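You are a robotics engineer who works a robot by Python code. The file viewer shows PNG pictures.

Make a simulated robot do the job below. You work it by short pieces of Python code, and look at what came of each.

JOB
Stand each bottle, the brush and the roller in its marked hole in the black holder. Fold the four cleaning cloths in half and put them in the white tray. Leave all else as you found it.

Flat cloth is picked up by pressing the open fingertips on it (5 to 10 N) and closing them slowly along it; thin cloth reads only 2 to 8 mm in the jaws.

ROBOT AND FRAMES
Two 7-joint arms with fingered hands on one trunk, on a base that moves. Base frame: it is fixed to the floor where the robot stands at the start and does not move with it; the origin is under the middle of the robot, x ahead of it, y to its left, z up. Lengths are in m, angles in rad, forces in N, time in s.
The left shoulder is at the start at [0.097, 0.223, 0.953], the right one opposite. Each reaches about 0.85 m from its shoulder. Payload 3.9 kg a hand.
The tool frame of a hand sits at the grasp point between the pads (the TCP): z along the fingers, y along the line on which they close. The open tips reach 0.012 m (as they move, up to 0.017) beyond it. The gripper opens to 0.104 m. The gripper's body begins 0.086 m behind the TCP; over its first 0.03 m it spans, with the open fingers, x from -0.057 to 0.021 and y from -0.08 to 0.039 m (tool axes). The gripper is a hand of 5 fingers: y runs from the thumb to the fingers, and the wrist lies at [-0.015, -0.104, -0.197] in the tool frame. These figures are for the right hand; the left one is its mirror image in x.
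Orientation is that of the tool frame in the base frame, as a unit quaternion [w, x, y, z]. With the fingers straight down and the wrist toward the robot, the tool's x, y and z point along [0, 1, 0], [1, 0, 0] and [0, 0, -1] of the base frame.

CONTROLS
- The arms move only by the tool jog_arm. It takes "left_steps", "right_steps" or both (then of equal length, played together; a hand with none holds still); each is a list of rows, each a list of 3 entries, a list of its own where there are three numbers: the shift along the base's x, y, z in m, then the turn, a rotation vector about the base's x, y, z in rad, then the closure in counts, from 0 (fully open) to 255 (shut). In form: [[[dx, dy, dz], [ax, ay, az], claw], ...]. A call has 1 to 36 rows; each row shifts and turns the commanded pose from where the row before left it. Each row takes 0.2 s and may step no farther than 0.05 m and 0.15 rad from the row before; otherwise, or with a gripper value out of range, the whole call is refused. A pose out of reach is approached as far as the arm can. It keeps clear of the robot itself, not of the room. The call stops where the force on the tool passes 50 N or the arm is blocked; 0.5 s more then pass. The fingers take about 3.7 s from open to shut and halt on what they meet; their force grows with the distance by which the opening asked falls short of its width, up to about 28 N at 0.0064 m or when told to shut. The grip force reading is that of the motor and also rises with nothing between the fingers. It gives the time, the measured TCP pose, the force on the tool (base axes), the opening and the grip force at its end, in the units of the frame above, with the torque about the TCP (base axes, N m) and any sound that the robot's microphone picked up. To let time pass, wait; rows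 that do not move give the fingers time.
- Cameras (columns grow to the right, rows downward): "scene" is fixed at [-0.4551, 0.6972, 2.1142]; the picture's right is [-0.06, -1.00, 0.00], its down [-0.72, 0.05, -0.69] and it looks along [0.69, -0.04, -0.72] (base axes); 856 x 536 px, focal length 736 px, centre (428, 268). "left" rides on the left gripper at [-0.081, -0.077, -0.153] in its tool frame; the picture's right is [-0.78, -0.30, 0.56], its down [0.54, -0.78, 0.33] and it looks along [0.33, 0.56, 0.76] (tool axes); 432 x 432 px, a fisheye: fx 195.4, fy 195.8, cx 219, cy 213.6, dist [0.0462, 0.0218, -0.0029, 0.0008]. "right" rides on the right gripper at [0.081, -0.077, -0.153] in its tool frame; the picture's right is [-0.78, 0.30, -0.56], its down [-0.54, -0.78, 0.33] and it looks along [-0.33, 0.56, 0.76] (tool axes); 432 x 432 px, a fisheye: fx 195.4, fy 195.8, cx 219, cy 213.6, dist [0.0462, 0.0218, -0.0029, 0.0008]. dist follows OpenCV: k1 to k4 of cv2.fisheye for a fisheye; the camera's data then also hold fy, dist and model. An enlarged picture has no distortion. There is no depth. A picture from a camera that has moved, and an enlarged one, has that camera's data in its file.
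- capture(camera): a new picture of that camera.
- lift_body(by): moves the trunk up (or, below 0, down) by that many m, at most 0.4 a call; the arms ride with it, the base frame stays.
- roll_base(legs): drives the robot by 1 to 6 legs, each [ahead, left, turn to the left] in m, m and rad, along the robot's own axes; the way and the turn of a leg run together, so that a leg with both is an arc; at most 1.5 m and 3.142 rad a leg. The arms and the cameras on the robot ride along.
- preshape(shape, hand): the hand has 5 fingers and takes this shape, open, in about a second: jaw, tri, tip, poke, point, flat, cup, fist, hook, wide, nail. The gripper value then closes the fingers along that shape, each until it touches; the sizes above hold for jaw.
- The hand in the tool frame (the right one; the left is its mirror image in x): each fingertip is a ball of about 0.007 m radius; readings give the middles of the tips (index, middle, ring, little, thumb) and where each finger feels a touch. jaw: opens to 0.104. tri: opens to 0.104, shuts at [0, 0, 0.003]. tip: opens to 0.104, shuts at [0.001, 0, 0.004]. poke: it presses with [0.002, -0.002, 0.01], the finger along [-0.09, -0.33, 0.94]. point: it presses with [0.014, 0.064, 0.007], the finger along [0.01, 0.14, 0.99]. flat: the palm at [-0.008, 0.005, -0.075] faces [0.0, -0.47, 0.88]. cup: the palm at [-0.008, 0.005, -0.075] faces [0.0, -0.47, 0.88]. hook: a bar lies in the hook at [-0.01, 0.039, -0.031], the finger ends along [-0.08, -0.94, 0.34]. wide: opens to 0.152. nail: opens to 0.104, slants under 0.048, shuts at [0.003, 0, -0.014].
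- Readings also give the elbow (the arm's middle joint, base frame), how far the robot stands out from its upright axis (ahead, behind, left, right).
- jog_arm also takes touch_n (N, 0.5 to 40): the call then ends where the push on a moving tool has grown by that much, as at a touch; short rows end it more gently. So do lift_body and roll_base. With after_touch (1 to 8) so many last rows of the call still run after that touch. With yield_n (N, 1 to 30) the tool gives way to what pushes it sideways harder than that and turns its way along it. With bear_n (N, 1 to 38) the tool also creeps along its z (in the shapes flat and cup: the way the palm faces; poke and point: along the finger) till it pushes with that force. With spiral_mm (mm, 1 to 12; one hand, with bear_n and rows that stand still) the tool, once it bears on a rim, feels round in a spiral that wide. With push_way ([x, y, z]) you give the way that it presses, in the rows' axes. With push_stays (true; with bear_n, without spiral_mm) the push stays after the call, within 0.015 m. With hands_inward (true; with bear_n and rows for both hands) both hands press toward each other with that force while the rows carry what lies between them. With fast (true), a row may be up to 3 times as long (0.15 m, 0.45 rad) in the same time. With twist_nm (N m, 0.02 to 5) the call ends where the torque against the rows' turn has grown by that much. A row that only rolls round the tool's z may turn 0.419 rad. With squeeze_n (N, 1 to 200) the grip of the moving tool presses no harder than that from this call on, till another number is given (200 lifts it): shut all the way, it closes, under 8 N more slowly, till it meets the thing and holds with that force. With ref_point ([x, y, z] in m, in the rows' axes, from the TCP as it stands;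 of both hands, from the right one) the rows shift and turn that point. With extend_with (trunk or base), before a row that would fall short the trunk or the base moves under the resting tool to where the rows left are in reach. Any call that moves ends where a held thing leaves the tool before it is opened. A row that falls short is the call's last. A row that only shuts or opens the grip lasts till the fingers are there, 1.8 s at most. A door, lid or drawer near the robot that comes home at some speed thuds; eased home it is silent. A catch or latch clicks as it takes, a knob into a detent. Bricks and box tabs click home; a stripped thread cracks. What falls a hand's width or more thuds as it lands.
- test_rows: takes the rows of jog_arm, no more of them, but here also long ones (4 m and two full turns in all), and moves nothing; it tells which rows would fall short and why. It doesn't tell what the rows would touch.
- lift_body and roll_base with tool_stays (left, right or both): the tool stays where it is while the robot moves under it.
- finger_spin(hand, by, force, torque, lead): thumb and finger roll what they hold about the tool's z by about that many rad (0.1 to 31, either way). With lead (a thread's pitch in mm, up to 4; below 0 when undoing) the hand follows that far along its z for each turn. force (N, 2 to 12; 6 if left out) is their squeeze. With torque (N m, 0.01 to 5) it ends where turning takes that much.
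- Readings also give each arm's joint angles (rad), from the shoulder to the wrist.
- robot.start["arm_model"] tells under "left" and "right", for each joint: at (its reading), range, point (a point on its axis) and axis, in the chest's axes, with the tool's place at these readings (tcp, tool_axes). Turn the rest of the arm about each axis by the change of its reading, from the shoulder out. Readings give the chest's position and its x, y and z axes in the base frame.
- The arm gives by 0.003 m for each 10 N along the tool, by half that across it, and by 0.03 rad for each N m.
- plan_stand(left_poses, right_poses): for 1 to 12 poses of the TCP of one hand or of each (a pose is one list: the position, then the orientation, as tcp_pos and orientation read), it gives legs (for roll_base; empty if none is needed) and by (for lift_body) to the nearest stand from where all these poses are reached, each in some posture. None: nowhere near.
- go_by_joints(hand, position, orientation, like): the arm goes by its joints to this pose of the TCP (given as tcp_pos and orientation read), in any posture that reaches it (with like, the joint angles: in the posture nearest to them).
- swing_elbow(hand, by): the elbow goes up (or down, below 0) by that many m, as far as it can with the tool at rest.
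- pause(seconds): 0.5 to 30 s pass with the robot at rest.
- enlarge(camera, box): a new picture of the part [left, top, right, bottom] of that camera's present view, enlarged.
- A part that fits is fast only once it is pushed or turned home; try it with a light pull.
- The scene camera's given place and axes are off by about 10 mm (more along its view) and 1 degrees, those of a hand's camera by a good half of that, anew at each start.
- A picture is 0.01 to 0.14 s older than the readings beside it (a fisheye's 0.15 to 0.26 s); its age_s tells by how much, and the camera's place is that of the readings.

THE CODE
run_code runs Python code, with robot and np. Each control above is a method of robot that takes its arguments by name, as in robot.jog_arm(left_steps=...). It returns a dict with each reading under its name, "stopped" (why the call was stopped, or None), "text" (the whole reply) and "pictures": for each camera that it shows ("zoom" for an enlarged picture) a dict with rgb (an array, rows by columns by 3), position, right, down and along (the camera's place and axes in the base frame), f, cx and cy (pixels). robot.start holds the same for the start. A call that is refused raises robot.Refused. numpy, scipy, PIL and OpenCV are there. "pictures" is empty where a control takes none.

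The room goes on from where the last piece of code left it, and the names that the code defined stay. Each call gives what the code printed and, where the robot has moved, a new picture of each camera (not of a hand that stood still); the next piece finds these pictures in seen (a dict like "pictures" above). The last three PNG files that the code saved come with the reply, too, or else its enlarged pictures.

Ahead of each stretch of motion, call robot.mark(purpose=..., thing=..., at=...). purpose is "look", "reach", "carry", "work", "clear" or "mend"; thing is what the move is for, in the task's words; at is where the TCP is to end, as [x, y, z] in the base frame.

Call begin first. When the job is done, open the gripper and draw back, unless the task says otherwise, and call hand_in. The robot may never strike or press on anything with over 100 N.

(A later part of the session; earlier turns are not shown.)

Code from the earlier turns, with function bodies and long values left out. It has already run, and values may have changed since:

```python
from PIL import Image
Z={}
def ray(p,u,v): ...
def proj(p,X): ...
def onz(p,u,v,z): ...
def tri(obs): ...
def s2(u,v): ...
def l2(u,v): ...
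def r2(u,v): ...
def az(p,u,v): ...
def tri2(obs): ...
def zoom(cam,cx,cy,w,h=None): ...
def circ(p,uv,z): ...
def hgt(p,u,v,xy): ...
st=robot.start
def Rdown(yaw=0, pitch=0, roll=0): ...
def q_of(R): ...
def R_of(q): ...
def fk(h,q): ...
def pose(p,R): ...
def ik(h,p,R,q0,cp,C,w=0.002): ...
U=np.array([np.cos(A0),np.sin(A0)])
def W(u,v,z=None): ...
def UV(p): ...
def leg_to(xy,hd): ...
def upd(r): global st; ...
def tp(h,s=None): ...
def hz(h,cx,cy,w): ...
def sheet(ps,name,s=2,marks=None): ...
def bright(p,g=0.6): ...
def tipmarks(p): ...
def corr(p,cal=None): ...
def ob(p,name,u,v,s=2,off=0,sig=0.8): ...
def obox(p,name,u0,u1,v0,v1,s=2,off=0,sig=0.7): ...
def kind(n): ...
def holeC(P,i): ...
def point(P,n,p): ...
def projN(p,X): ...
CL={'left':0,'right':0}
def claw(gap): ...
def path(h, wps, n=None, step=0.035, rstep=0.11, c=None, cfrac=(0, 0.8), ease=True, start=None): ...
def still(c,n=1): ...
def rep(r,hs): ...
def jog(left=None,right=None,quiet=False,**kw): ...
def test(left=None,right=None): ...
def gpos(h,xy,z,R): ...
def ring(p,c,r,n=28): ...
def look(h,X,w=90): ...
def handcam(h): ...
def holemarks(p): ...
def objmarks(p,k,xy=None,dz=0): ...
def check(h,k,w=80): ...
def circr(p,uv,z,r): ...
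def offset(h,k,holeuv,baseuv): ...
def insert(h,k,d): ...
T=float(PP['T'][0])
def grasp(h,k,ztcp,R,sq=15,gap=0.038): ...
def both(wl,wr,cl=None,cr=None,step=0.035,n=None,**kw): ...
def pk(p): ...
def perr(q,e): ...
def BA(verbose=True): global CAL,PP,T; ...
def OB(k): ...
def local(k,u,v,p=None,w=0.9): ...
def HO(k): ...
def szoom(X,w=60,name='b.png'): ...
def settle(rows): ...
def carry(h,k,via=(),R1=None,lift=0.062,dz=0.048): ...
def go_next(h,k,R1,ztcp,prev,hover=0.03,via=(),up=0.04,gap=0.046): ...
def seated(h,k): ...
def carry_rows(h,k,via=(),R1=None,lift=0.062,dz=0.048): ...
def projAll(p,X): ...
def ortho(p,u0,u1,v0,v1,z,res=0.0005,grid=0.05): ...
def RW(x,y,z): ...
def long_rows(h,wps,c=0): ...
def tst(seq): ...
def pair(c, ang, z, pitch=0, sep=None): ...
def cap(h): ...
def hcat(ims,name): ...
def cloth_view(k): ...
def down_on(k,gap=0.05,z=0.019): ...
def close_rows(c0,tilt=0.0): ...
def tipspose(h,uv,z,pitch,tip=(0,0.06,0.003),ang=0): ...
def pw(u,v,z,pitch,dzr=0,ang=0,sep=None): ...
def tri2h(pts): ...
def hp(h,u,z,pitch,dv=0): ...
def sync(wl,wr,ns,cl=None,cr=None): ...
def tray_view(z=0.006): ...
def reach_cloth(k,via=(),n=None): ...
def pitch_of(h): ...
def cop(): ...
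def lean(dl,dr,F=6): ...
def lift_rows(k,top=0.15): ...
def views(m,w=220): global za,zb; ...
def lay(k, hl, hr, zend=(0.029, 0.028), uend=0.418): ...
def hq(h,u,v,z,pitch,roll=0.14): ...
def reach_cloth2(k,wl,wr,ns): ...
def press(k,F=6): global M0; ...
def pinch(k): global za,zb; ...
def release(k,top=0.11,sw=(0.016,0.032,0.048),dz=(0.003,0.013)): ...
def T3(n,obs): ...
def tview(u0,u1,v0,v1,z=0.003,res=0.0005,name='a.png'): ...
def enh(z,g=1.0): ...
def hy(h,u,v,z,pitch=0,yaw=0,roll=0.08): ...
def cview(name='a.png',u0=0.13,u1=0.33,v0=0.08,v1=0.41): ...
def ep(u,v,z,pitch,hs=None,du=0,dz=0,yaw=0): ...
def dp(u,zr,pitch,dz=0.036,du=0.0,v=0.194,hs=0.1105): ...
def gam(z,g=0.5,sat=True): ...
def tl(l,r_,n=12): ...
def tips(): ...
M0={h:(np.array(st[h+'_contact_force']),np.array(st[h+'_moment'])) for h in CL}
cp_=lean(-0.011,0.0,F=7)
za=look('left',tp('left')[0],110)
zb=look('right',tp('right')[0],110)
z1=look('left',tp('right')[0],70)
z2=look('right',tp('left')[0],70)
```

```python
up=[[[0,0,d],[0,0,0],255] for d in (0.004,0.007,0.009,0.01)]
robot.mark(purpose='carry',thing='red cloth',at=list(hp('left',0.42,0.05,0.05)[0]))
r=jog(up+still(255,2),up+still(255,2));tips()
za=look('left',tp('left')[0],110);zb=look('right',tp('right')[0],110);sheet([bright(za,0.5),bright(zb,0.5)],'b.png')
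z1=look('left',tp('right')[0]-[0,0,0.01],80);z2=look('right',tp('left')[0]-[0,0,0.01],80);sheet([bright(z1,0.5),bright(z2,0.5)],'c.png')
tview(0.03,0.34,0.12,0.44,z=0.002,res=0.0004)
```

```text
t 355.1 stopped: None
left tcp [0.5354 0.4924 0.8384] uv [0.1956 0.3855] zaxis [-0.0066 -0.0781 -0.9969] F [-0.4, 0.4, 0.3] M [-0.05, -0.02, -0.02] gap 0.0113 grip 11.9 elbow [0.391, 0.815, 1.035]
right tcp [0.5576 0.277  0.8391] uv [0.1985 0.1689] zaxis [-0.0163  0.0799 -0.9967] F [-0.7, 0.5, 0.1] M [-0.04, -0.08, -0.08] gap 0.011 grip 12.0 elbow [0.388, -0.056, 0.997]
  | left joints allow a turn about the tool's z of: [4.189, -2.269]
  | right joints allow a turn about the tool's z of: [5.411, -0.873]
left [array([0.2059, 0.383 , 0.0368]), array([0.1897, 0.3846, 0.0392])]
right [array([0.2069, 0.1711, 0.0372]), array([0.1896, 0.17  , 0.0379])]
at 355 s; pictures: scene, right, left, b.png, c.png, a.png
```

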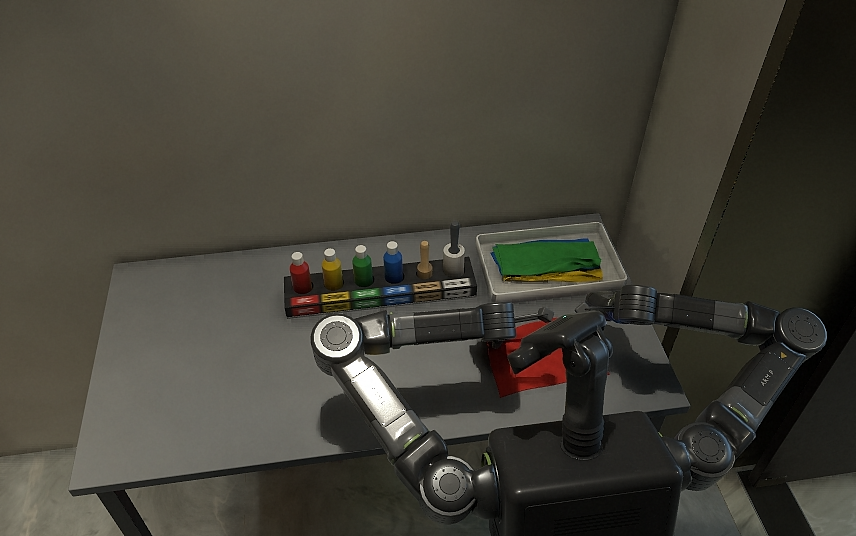

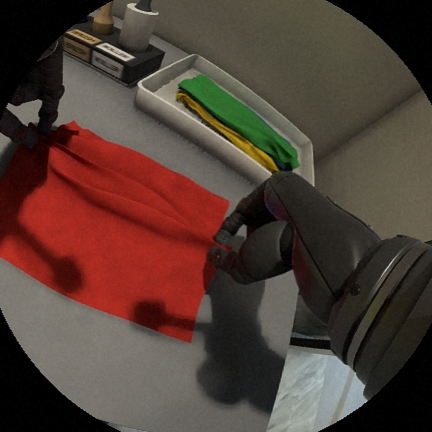

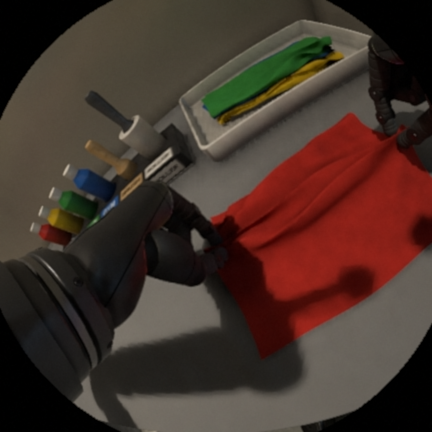

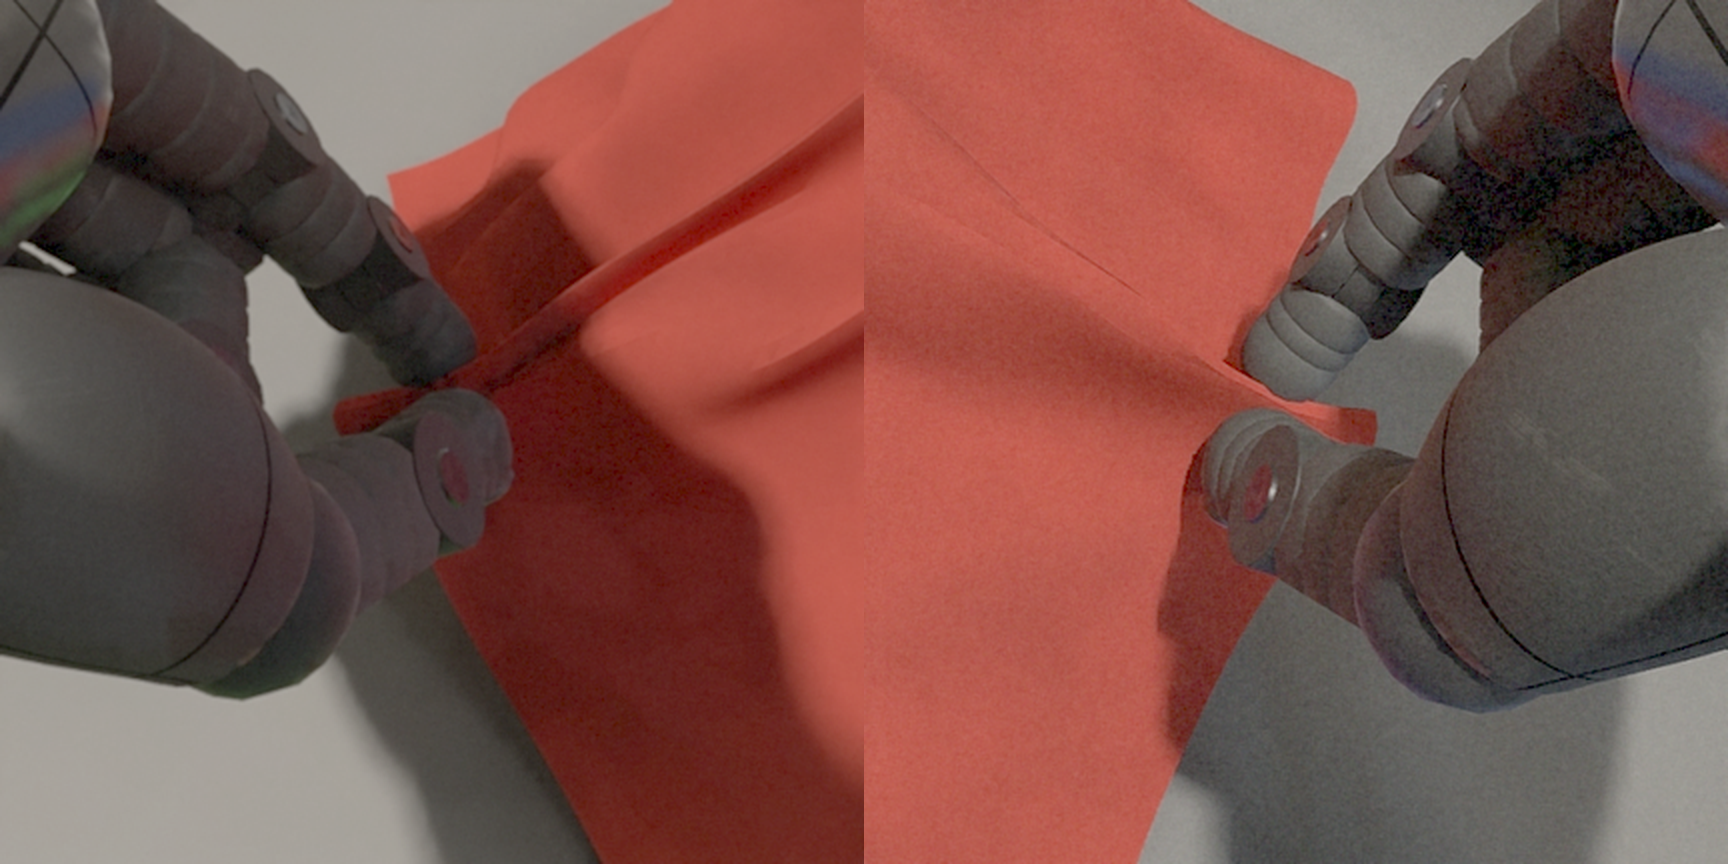

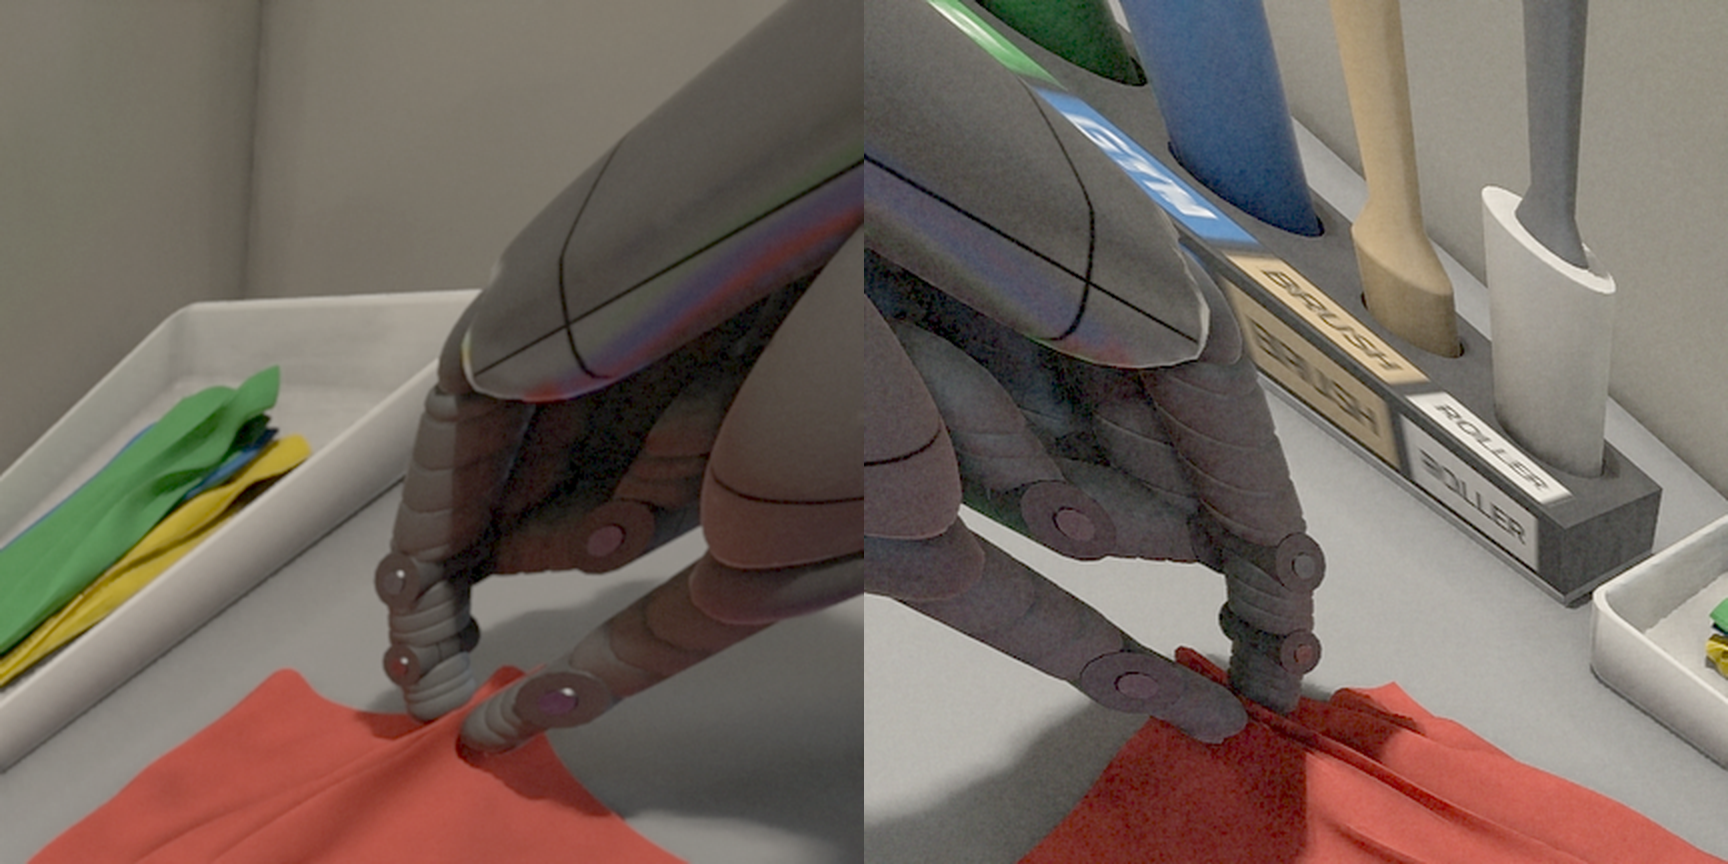

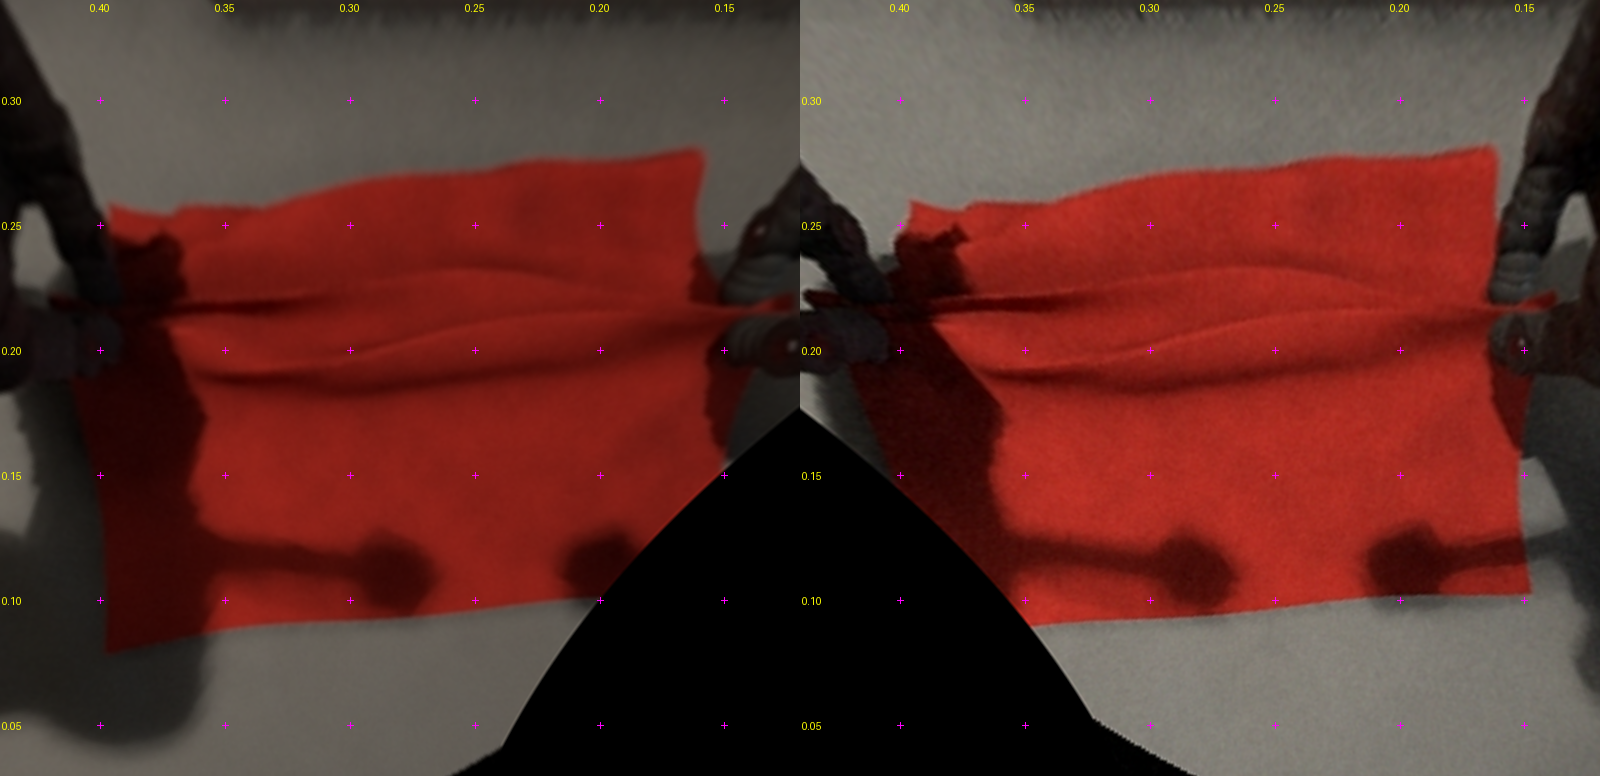

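```python
HS2=0.1082
def mp(u,z,pitch,v=0.196,dz=0.0): return hy('left',u,v+HS2,z+dz,pitch),hy('right',u,v-HS2,z-dz,pitch)
wps=[mp(0.198,0.095,0.0,v=0.277),mp(0.21,0.155,0.03,v=0.272),mp(0.32,0.185,0.16,v=0.215),mp(0.45,0.182,0.32),mp(0.508,0.163,0.40)]
a,b=sync([w[0] for w in wps],[w[1] for w in wps],[4,4,6,6,5])
pl=tp('left')[0]+np.cumsum([x[0] for x in a],0);pq=tp('right')[0]+np.cumsum([x[0] for x in b],0);print(np.linalg.norm(pl-pq,axis=1).round(4)[::3])
if test(a,b):
    jog(a+still(255,3),b+still(255,3));views((tp('left')[0]+tp('right')[0])/2-[0,0,0.07],230)
    z1=look('left',W(0.505,0.075,T+0.09),90);z2=look('right',W(0.505,0.315,T+0.09),110);sheet([bright(z1,0.5),bright(z2,0.5)],'a.png')
```

```text
[0.2165 0.2164 0.2164 0.2164 0.2164 0.2164 0.2164 0.2164 0.2164]
t 361.3 stopped: None
left tcp [0.8539 0.4391 0.9607] uv [0.5081 0.3039] zaxis [ 0.3885 -0.0459 -0.9203] F [-0.3, 0.5, 0.2] M [-0.04, 0.02, -0.06] gap 0.0098 grip 12.0 elbow [0.446, 0.646, 1.047]
right tcp [0.8734 0.2239 0.9607] uv [0.5083 0.0878] zaxis [ 0.3805  0.1163 -0.9174] F [-0.7, 0.2, 0.5] M [-0.03, 0.01, -0.06] gap 0.0111 grip 12.1 elbow [0.452, 0.029, 1.012]
  | left joints allow a turn about the tool's z of: [0.873, -0.524]
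  | right joints allow a turn about the tool's z of: [1.396, -0.175]
at 363 s; pictures: scene, right, left, b.png, c.png, a.png
```

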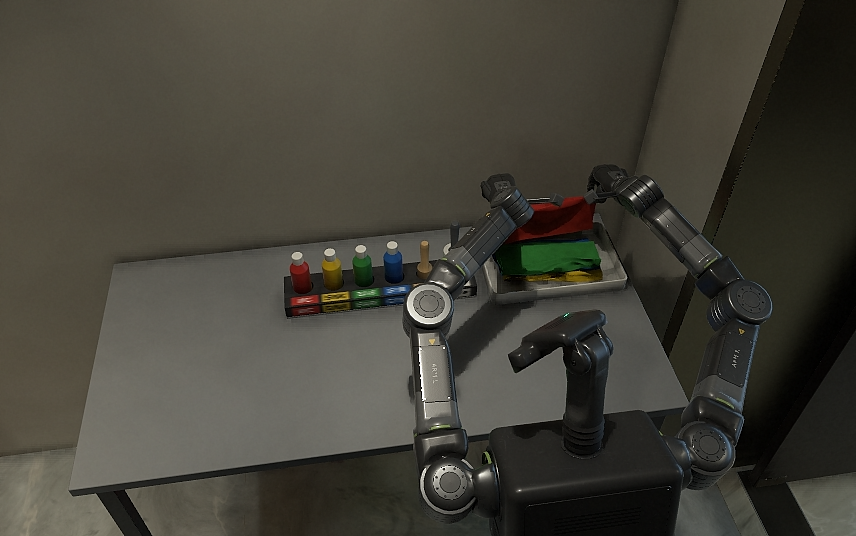

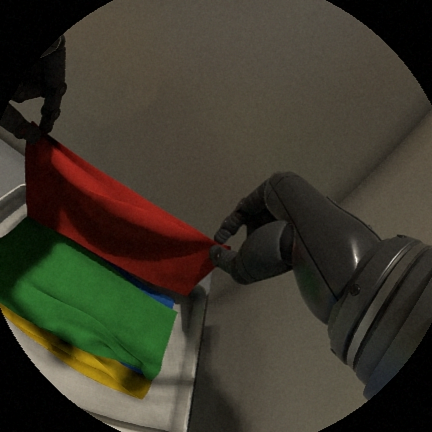

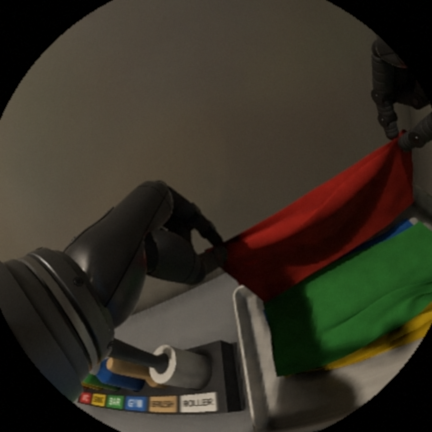

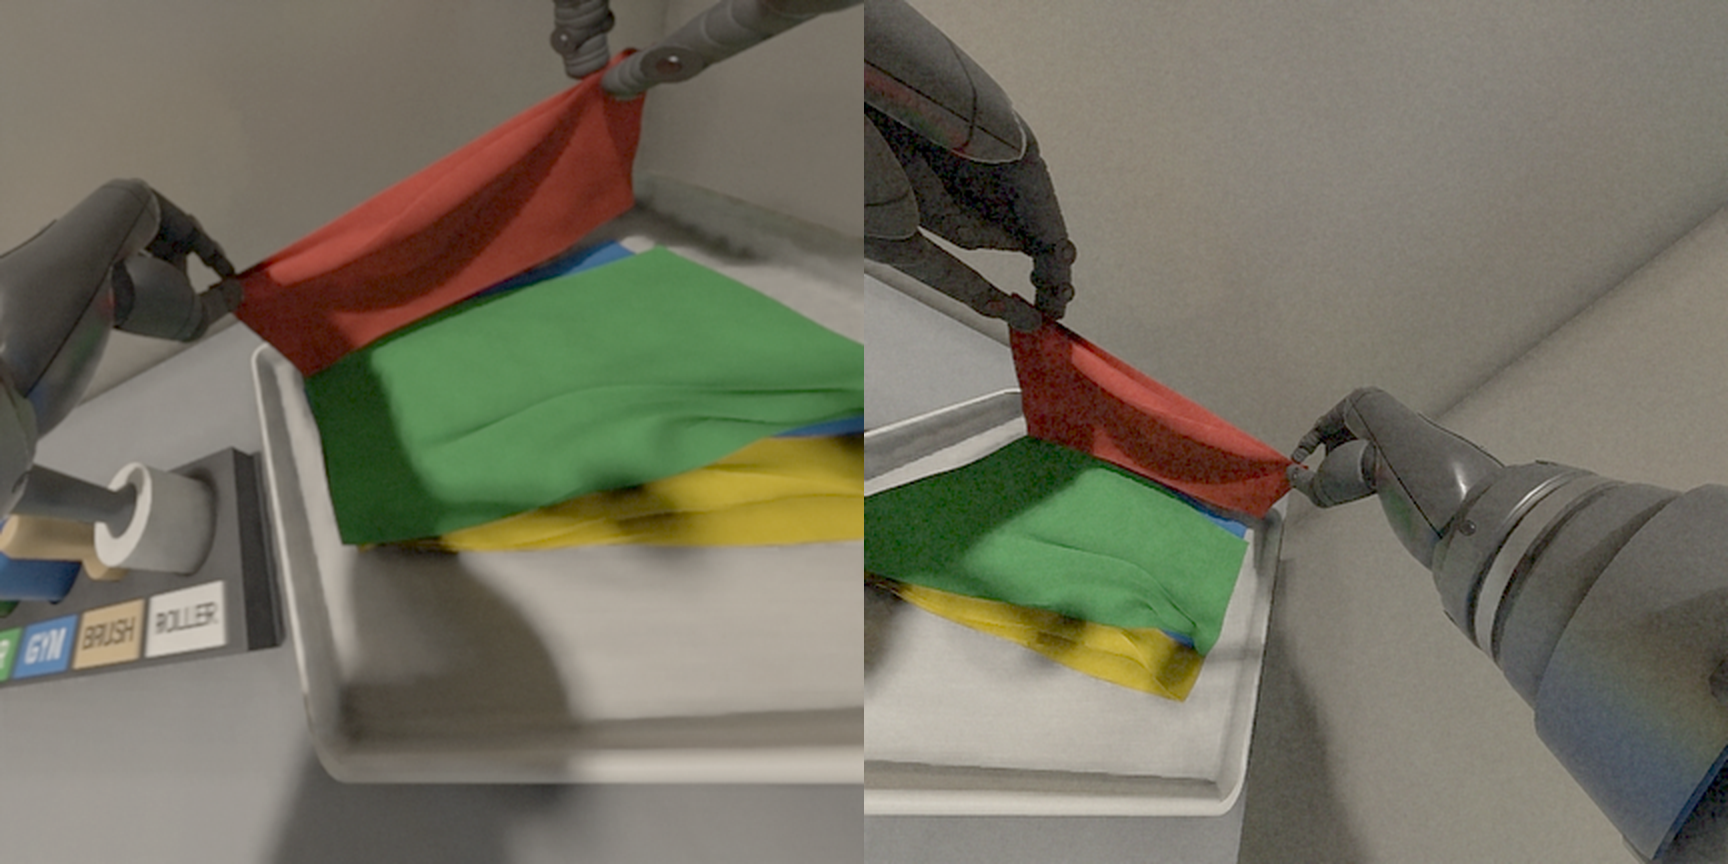

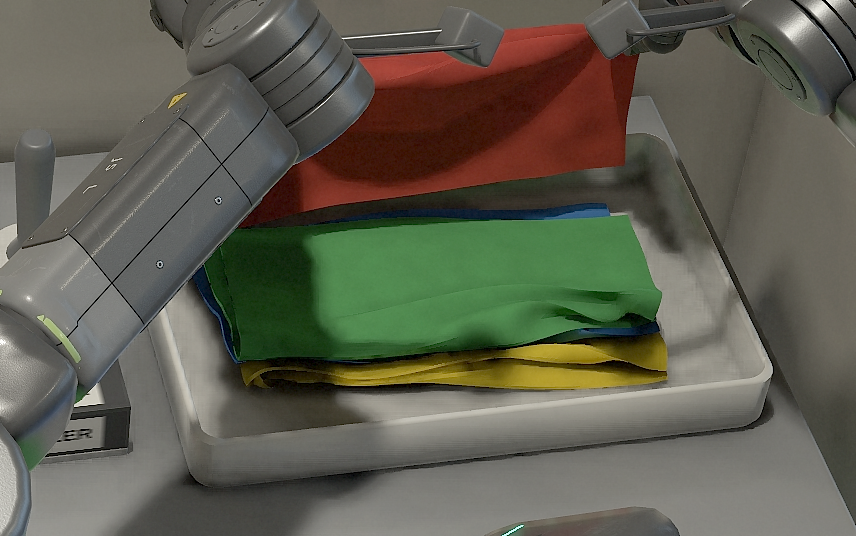

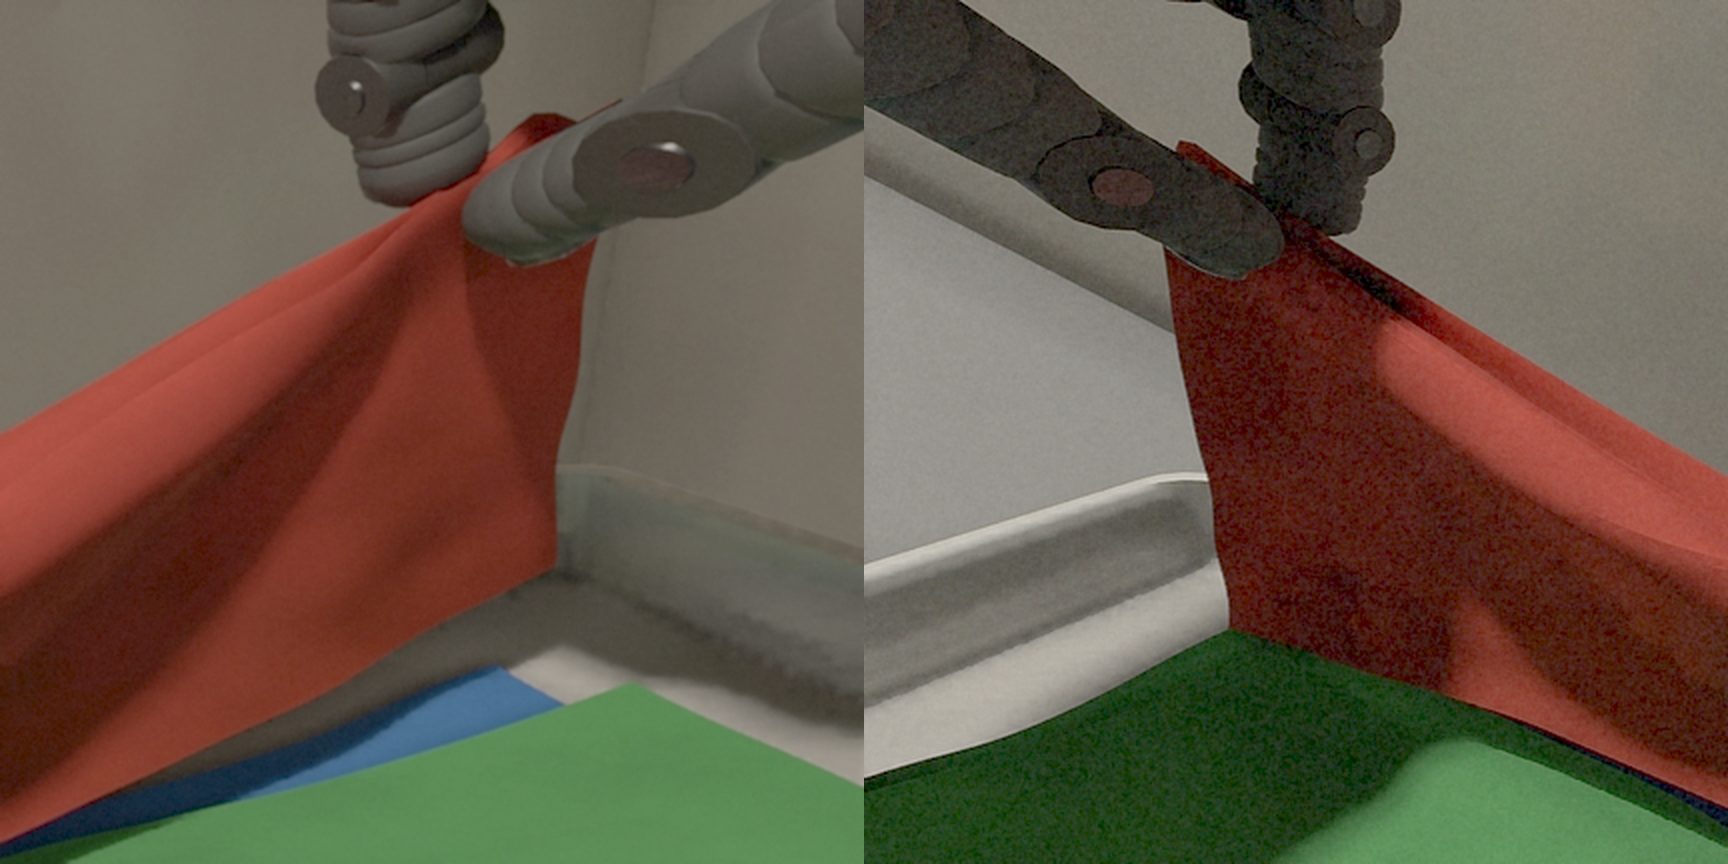

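```python
qa,qb,qs=corr(za),corr(zb),corr(Z['sz'])
T3('near LL',[(qa,304/2,377/2),(corr(z2),(1229-864)/2,629/2)])
T3('near LR',[(corr(z1),556/2,566/2),(qb,(1261-864)/2,518/2),(qs,625,165)])
zs=szoom(W(0.51,0.075,T+0.09),70,'c.png')
z3=look('left',W(0.505,0.31,T+0.07),100);z4=look('right',W(0.505,0.075,T+0.09),80);sheet([gam(z3,0.6),gam(z4,0.6)],'a.png')
```

```text
near LL [0.5054 0.3169 0.0264] [0.0011, 0.0011]
near LR [0.5142 0.0648 0.0454] [0.0017, 0.0031, 0.0016]
at 363 s; pictures: c.png, a.png
```

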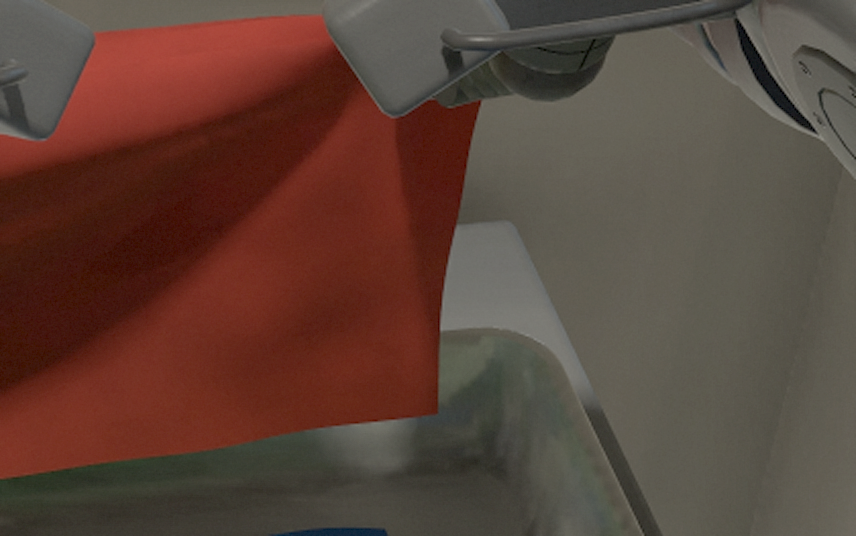

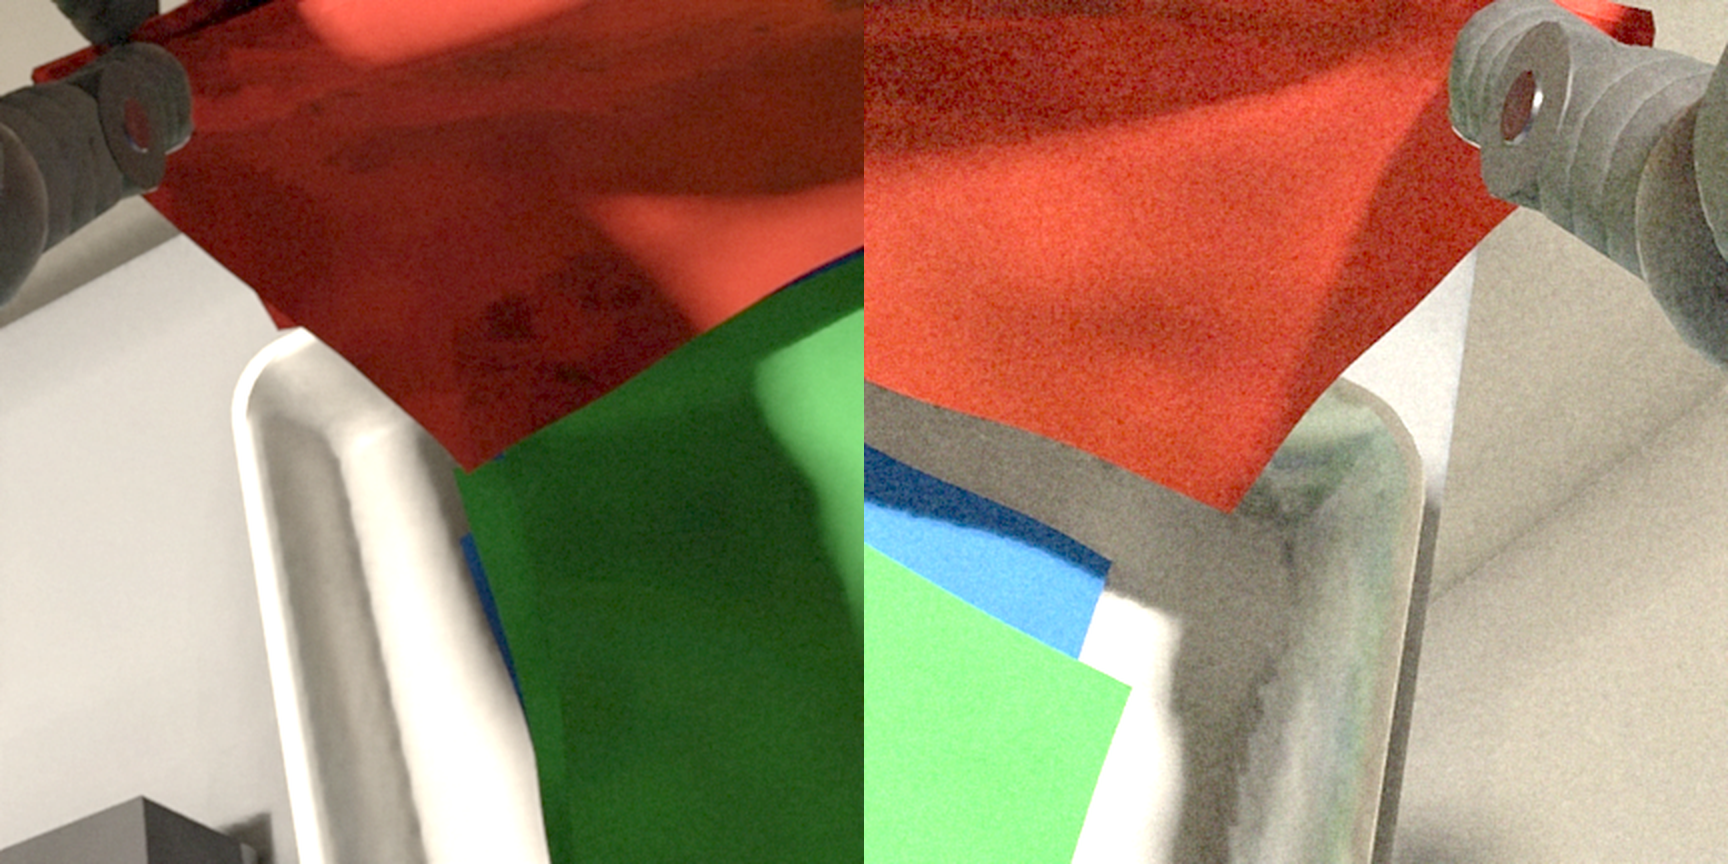

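```python
T3('near LL',[(corr(z3),469/2,472/2),(corr(z2),(1229-864)/2,629/2)])
T3('near LR',[(corr(z1),556/2,566/2),(corr(z4),(1229-864)/2,513/2),(corr(zs),438,414)])
o,d=ray(corr(z3),281/2,330/2)
for u in (0.51,0.52,0.53,0.54):
    t=(u-UV(o)[0])/(d[:2]@U);X=o+t*d;print(u,UV(X)-[0,0,T],np.linalg.norm(X-tp('left')[0]).round(4),'in right zoom',2*proj(corr(z2),X)+[864,0])
z5=look('left',o+t*d,30);Image.fromarray(gam(z5,0.6)['rgb']).resize((864,864),Image.BICUBIC).save('b.png')
```

```text
near LL [0.5045 0.3147 0.0302] [0.0, 0.0]
near LR [0.5099 0.0664 0.0489] [0.0009, 0.0008, 0.0002]
0.51 [0.51   0.3216 0.0877] 0.076 in right zoom [1194.1142  448.9594]
0.52 [0.52   0.3281 0.0738] 0.0919 in right zoom [1219.3332  462.0651]
0.53 [0.53   0.3346 0.0598] 0.1086 in right zoom [1241.0068  473.3284]
0.54 [0.54   0.3411 0.0458] 0.1257 in right zoom [1259.8335  483.1122]
at 363 s; pictures: b.png
```

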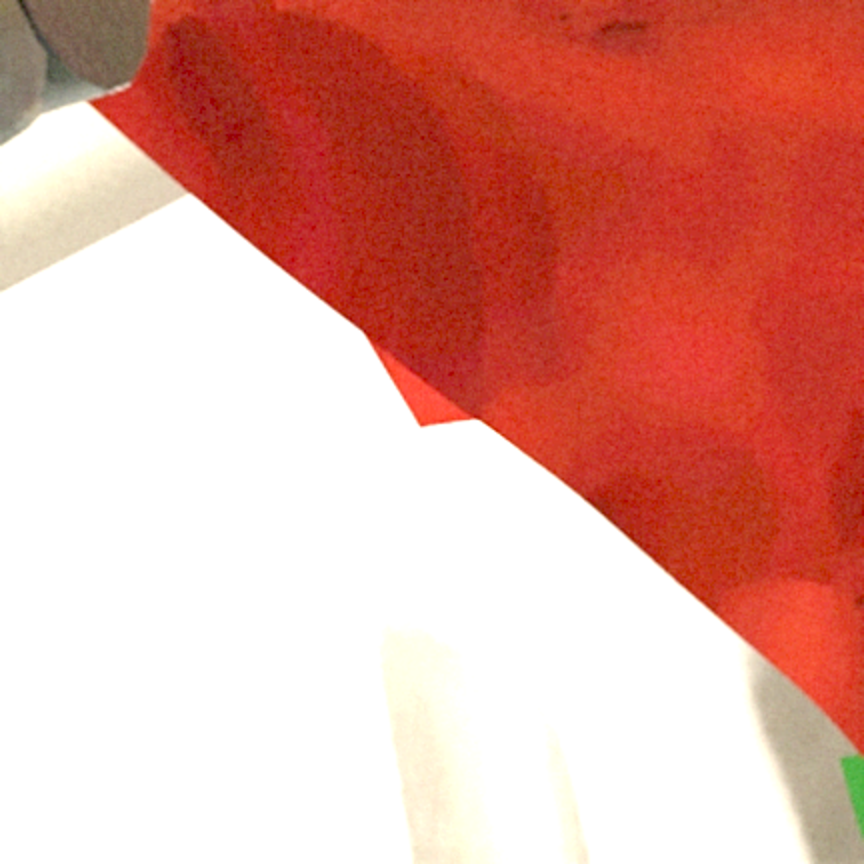

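```python
vl,vr=0.3025,0.0865
PL=[(0.504,0.150,0.39),(0.495,0.138,0.37),(0.485,0.123,0.34),(0.455,0.09,0.25),(0.43,0.064,0.14),(0.417,0.052,0.06)]
PR=[(0.505,0.139,0.39),(0.497,0.128,0.37),(0.483,0.118,0.34),(0.452,0.09,0.25),(0.427,0.068,0.14),(0.413,0.058,0.06)]
wl=[hy('left',u,vl,z,p) for u,z,p in PL];wr=[hy('right',u,vr,z,p) for u,z,p in PR]
a,b=sync(wl,wr,[3,2,2,3,3,3])
robot.mark(purpose='carry',thing='red cloth',at=list(wl[-1][0]))
if test(a,b):
    jog(a+still(255,2),b+still(255,2));views(W(0.455,0.195,T+0.04),220);tray_view(0.026)
```

```text
t 367.1 stopped: None
left tcp [0.7628 0.4295 0.8514] uv [0.4165 0.3025] zaxis [ 0.0726 -0.0716 -0.9948] F [-0.2, 0.6, 0.5] M [-0.06, 0.01, -0.02] gap 0.0097 grip 11.9 elbow [0.449, 0.684, 1.02]
right tcp [0.7786 0.2142 0.8579] uv [0.413  0.0866] zaxis [ 0.0512  0.0885 -0.9948] F [-0.4, 0.5, 0.5] M [-0.05, -0.03, -0.07] gap 0.0093 grip 11.8 elbow [0.43, -0.011, 0.9871]
  | left joints allow a turn about the tool's z of: [1.396, -0.873]
  | right joints allow a turn about the tool's z of: [1.92, -0.349]
at 367 s; pictures: scene, right, left, b.png, c.png, a.png
```

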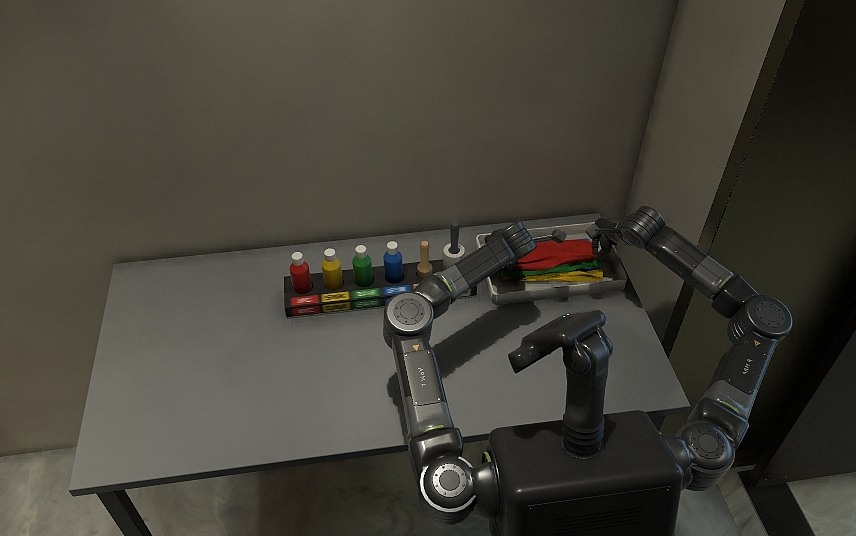

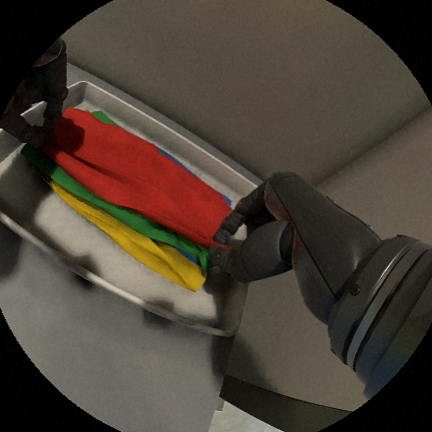

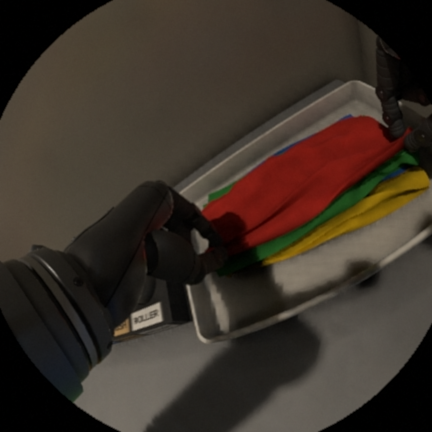

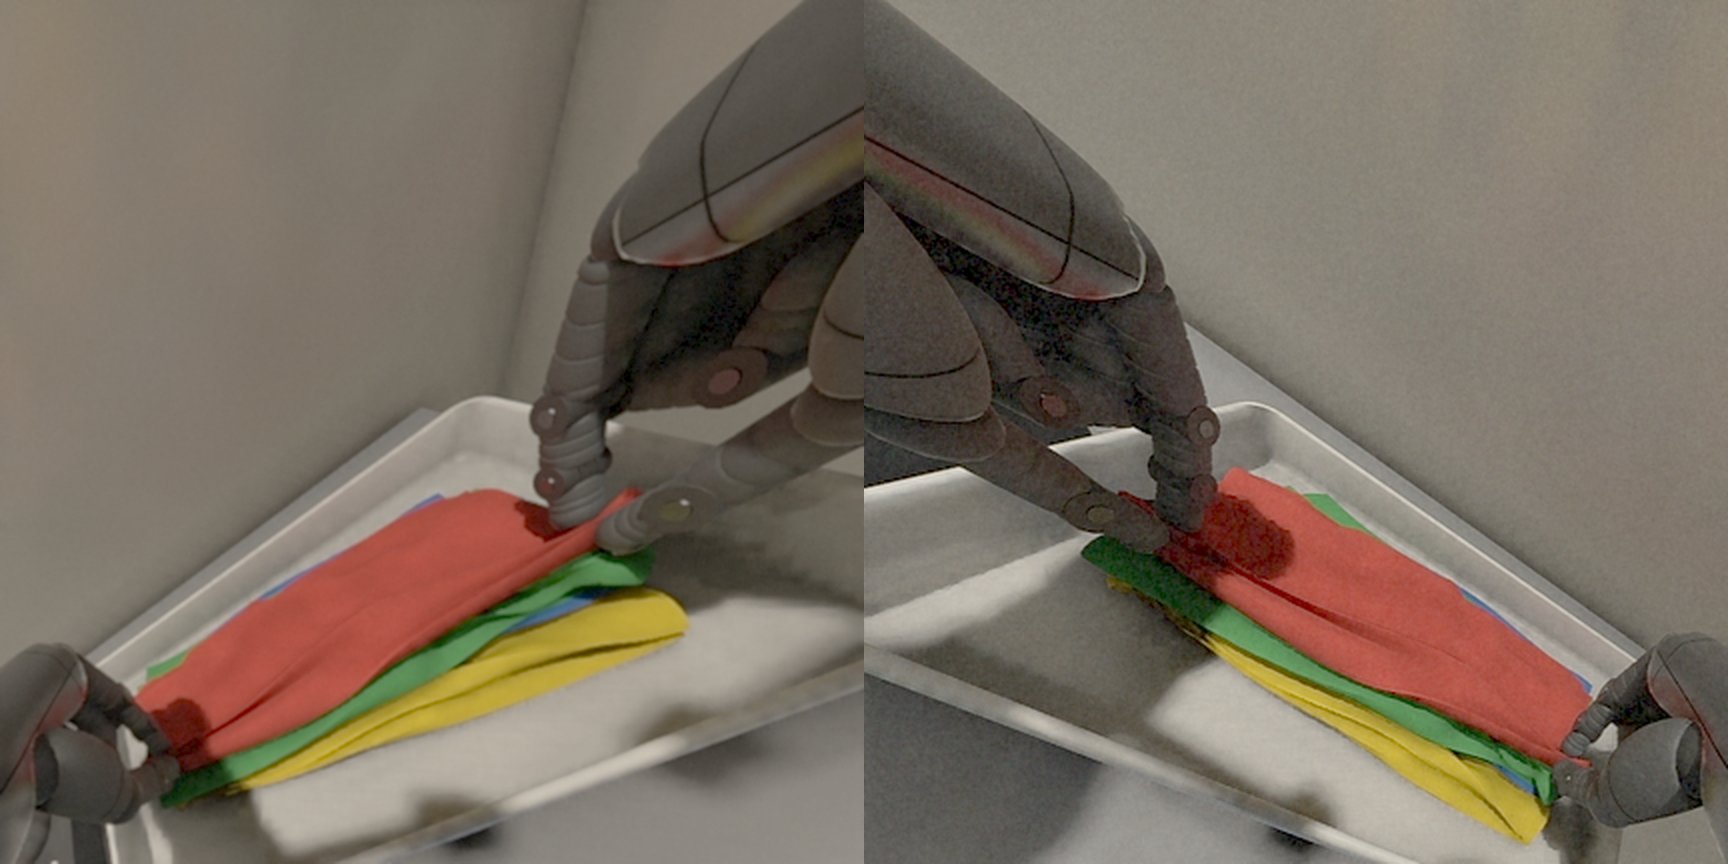

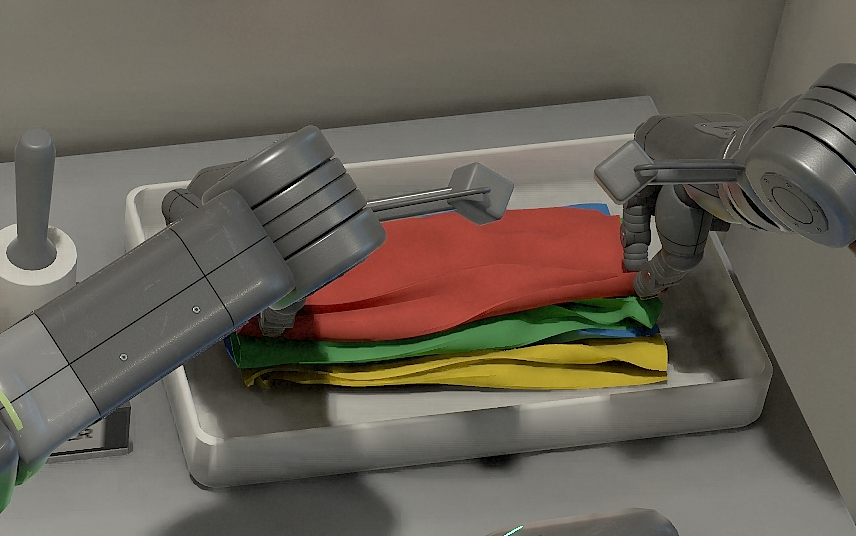

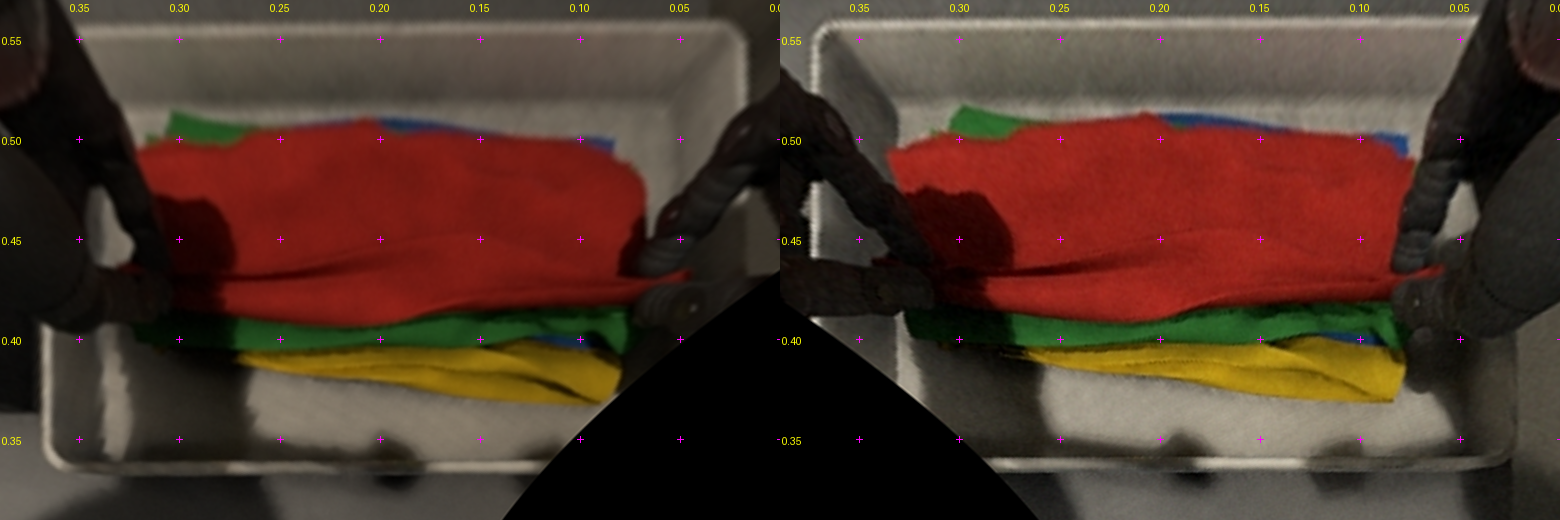

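```python
z1=look('left',W(0.485,0.085,T+0.025),55);z2=look('right',W(0.485,0.31,T+0.025),55);sheet([gam(z1,0.7),gam(z2,0.7)],'a.png')
z3=look('left',W(0.49,0.29,T+0.025),80);z4=look('right',W(0.49,0.11,T+0.025),80);sheet([gam(z3,0.7),gam(z4,0.7)],'b.png')
szoom(W(0.49,0.1,T+0.025),50,'c.png');
```

```text
at 367 s; pictures: a.png, b.png, c.png
```

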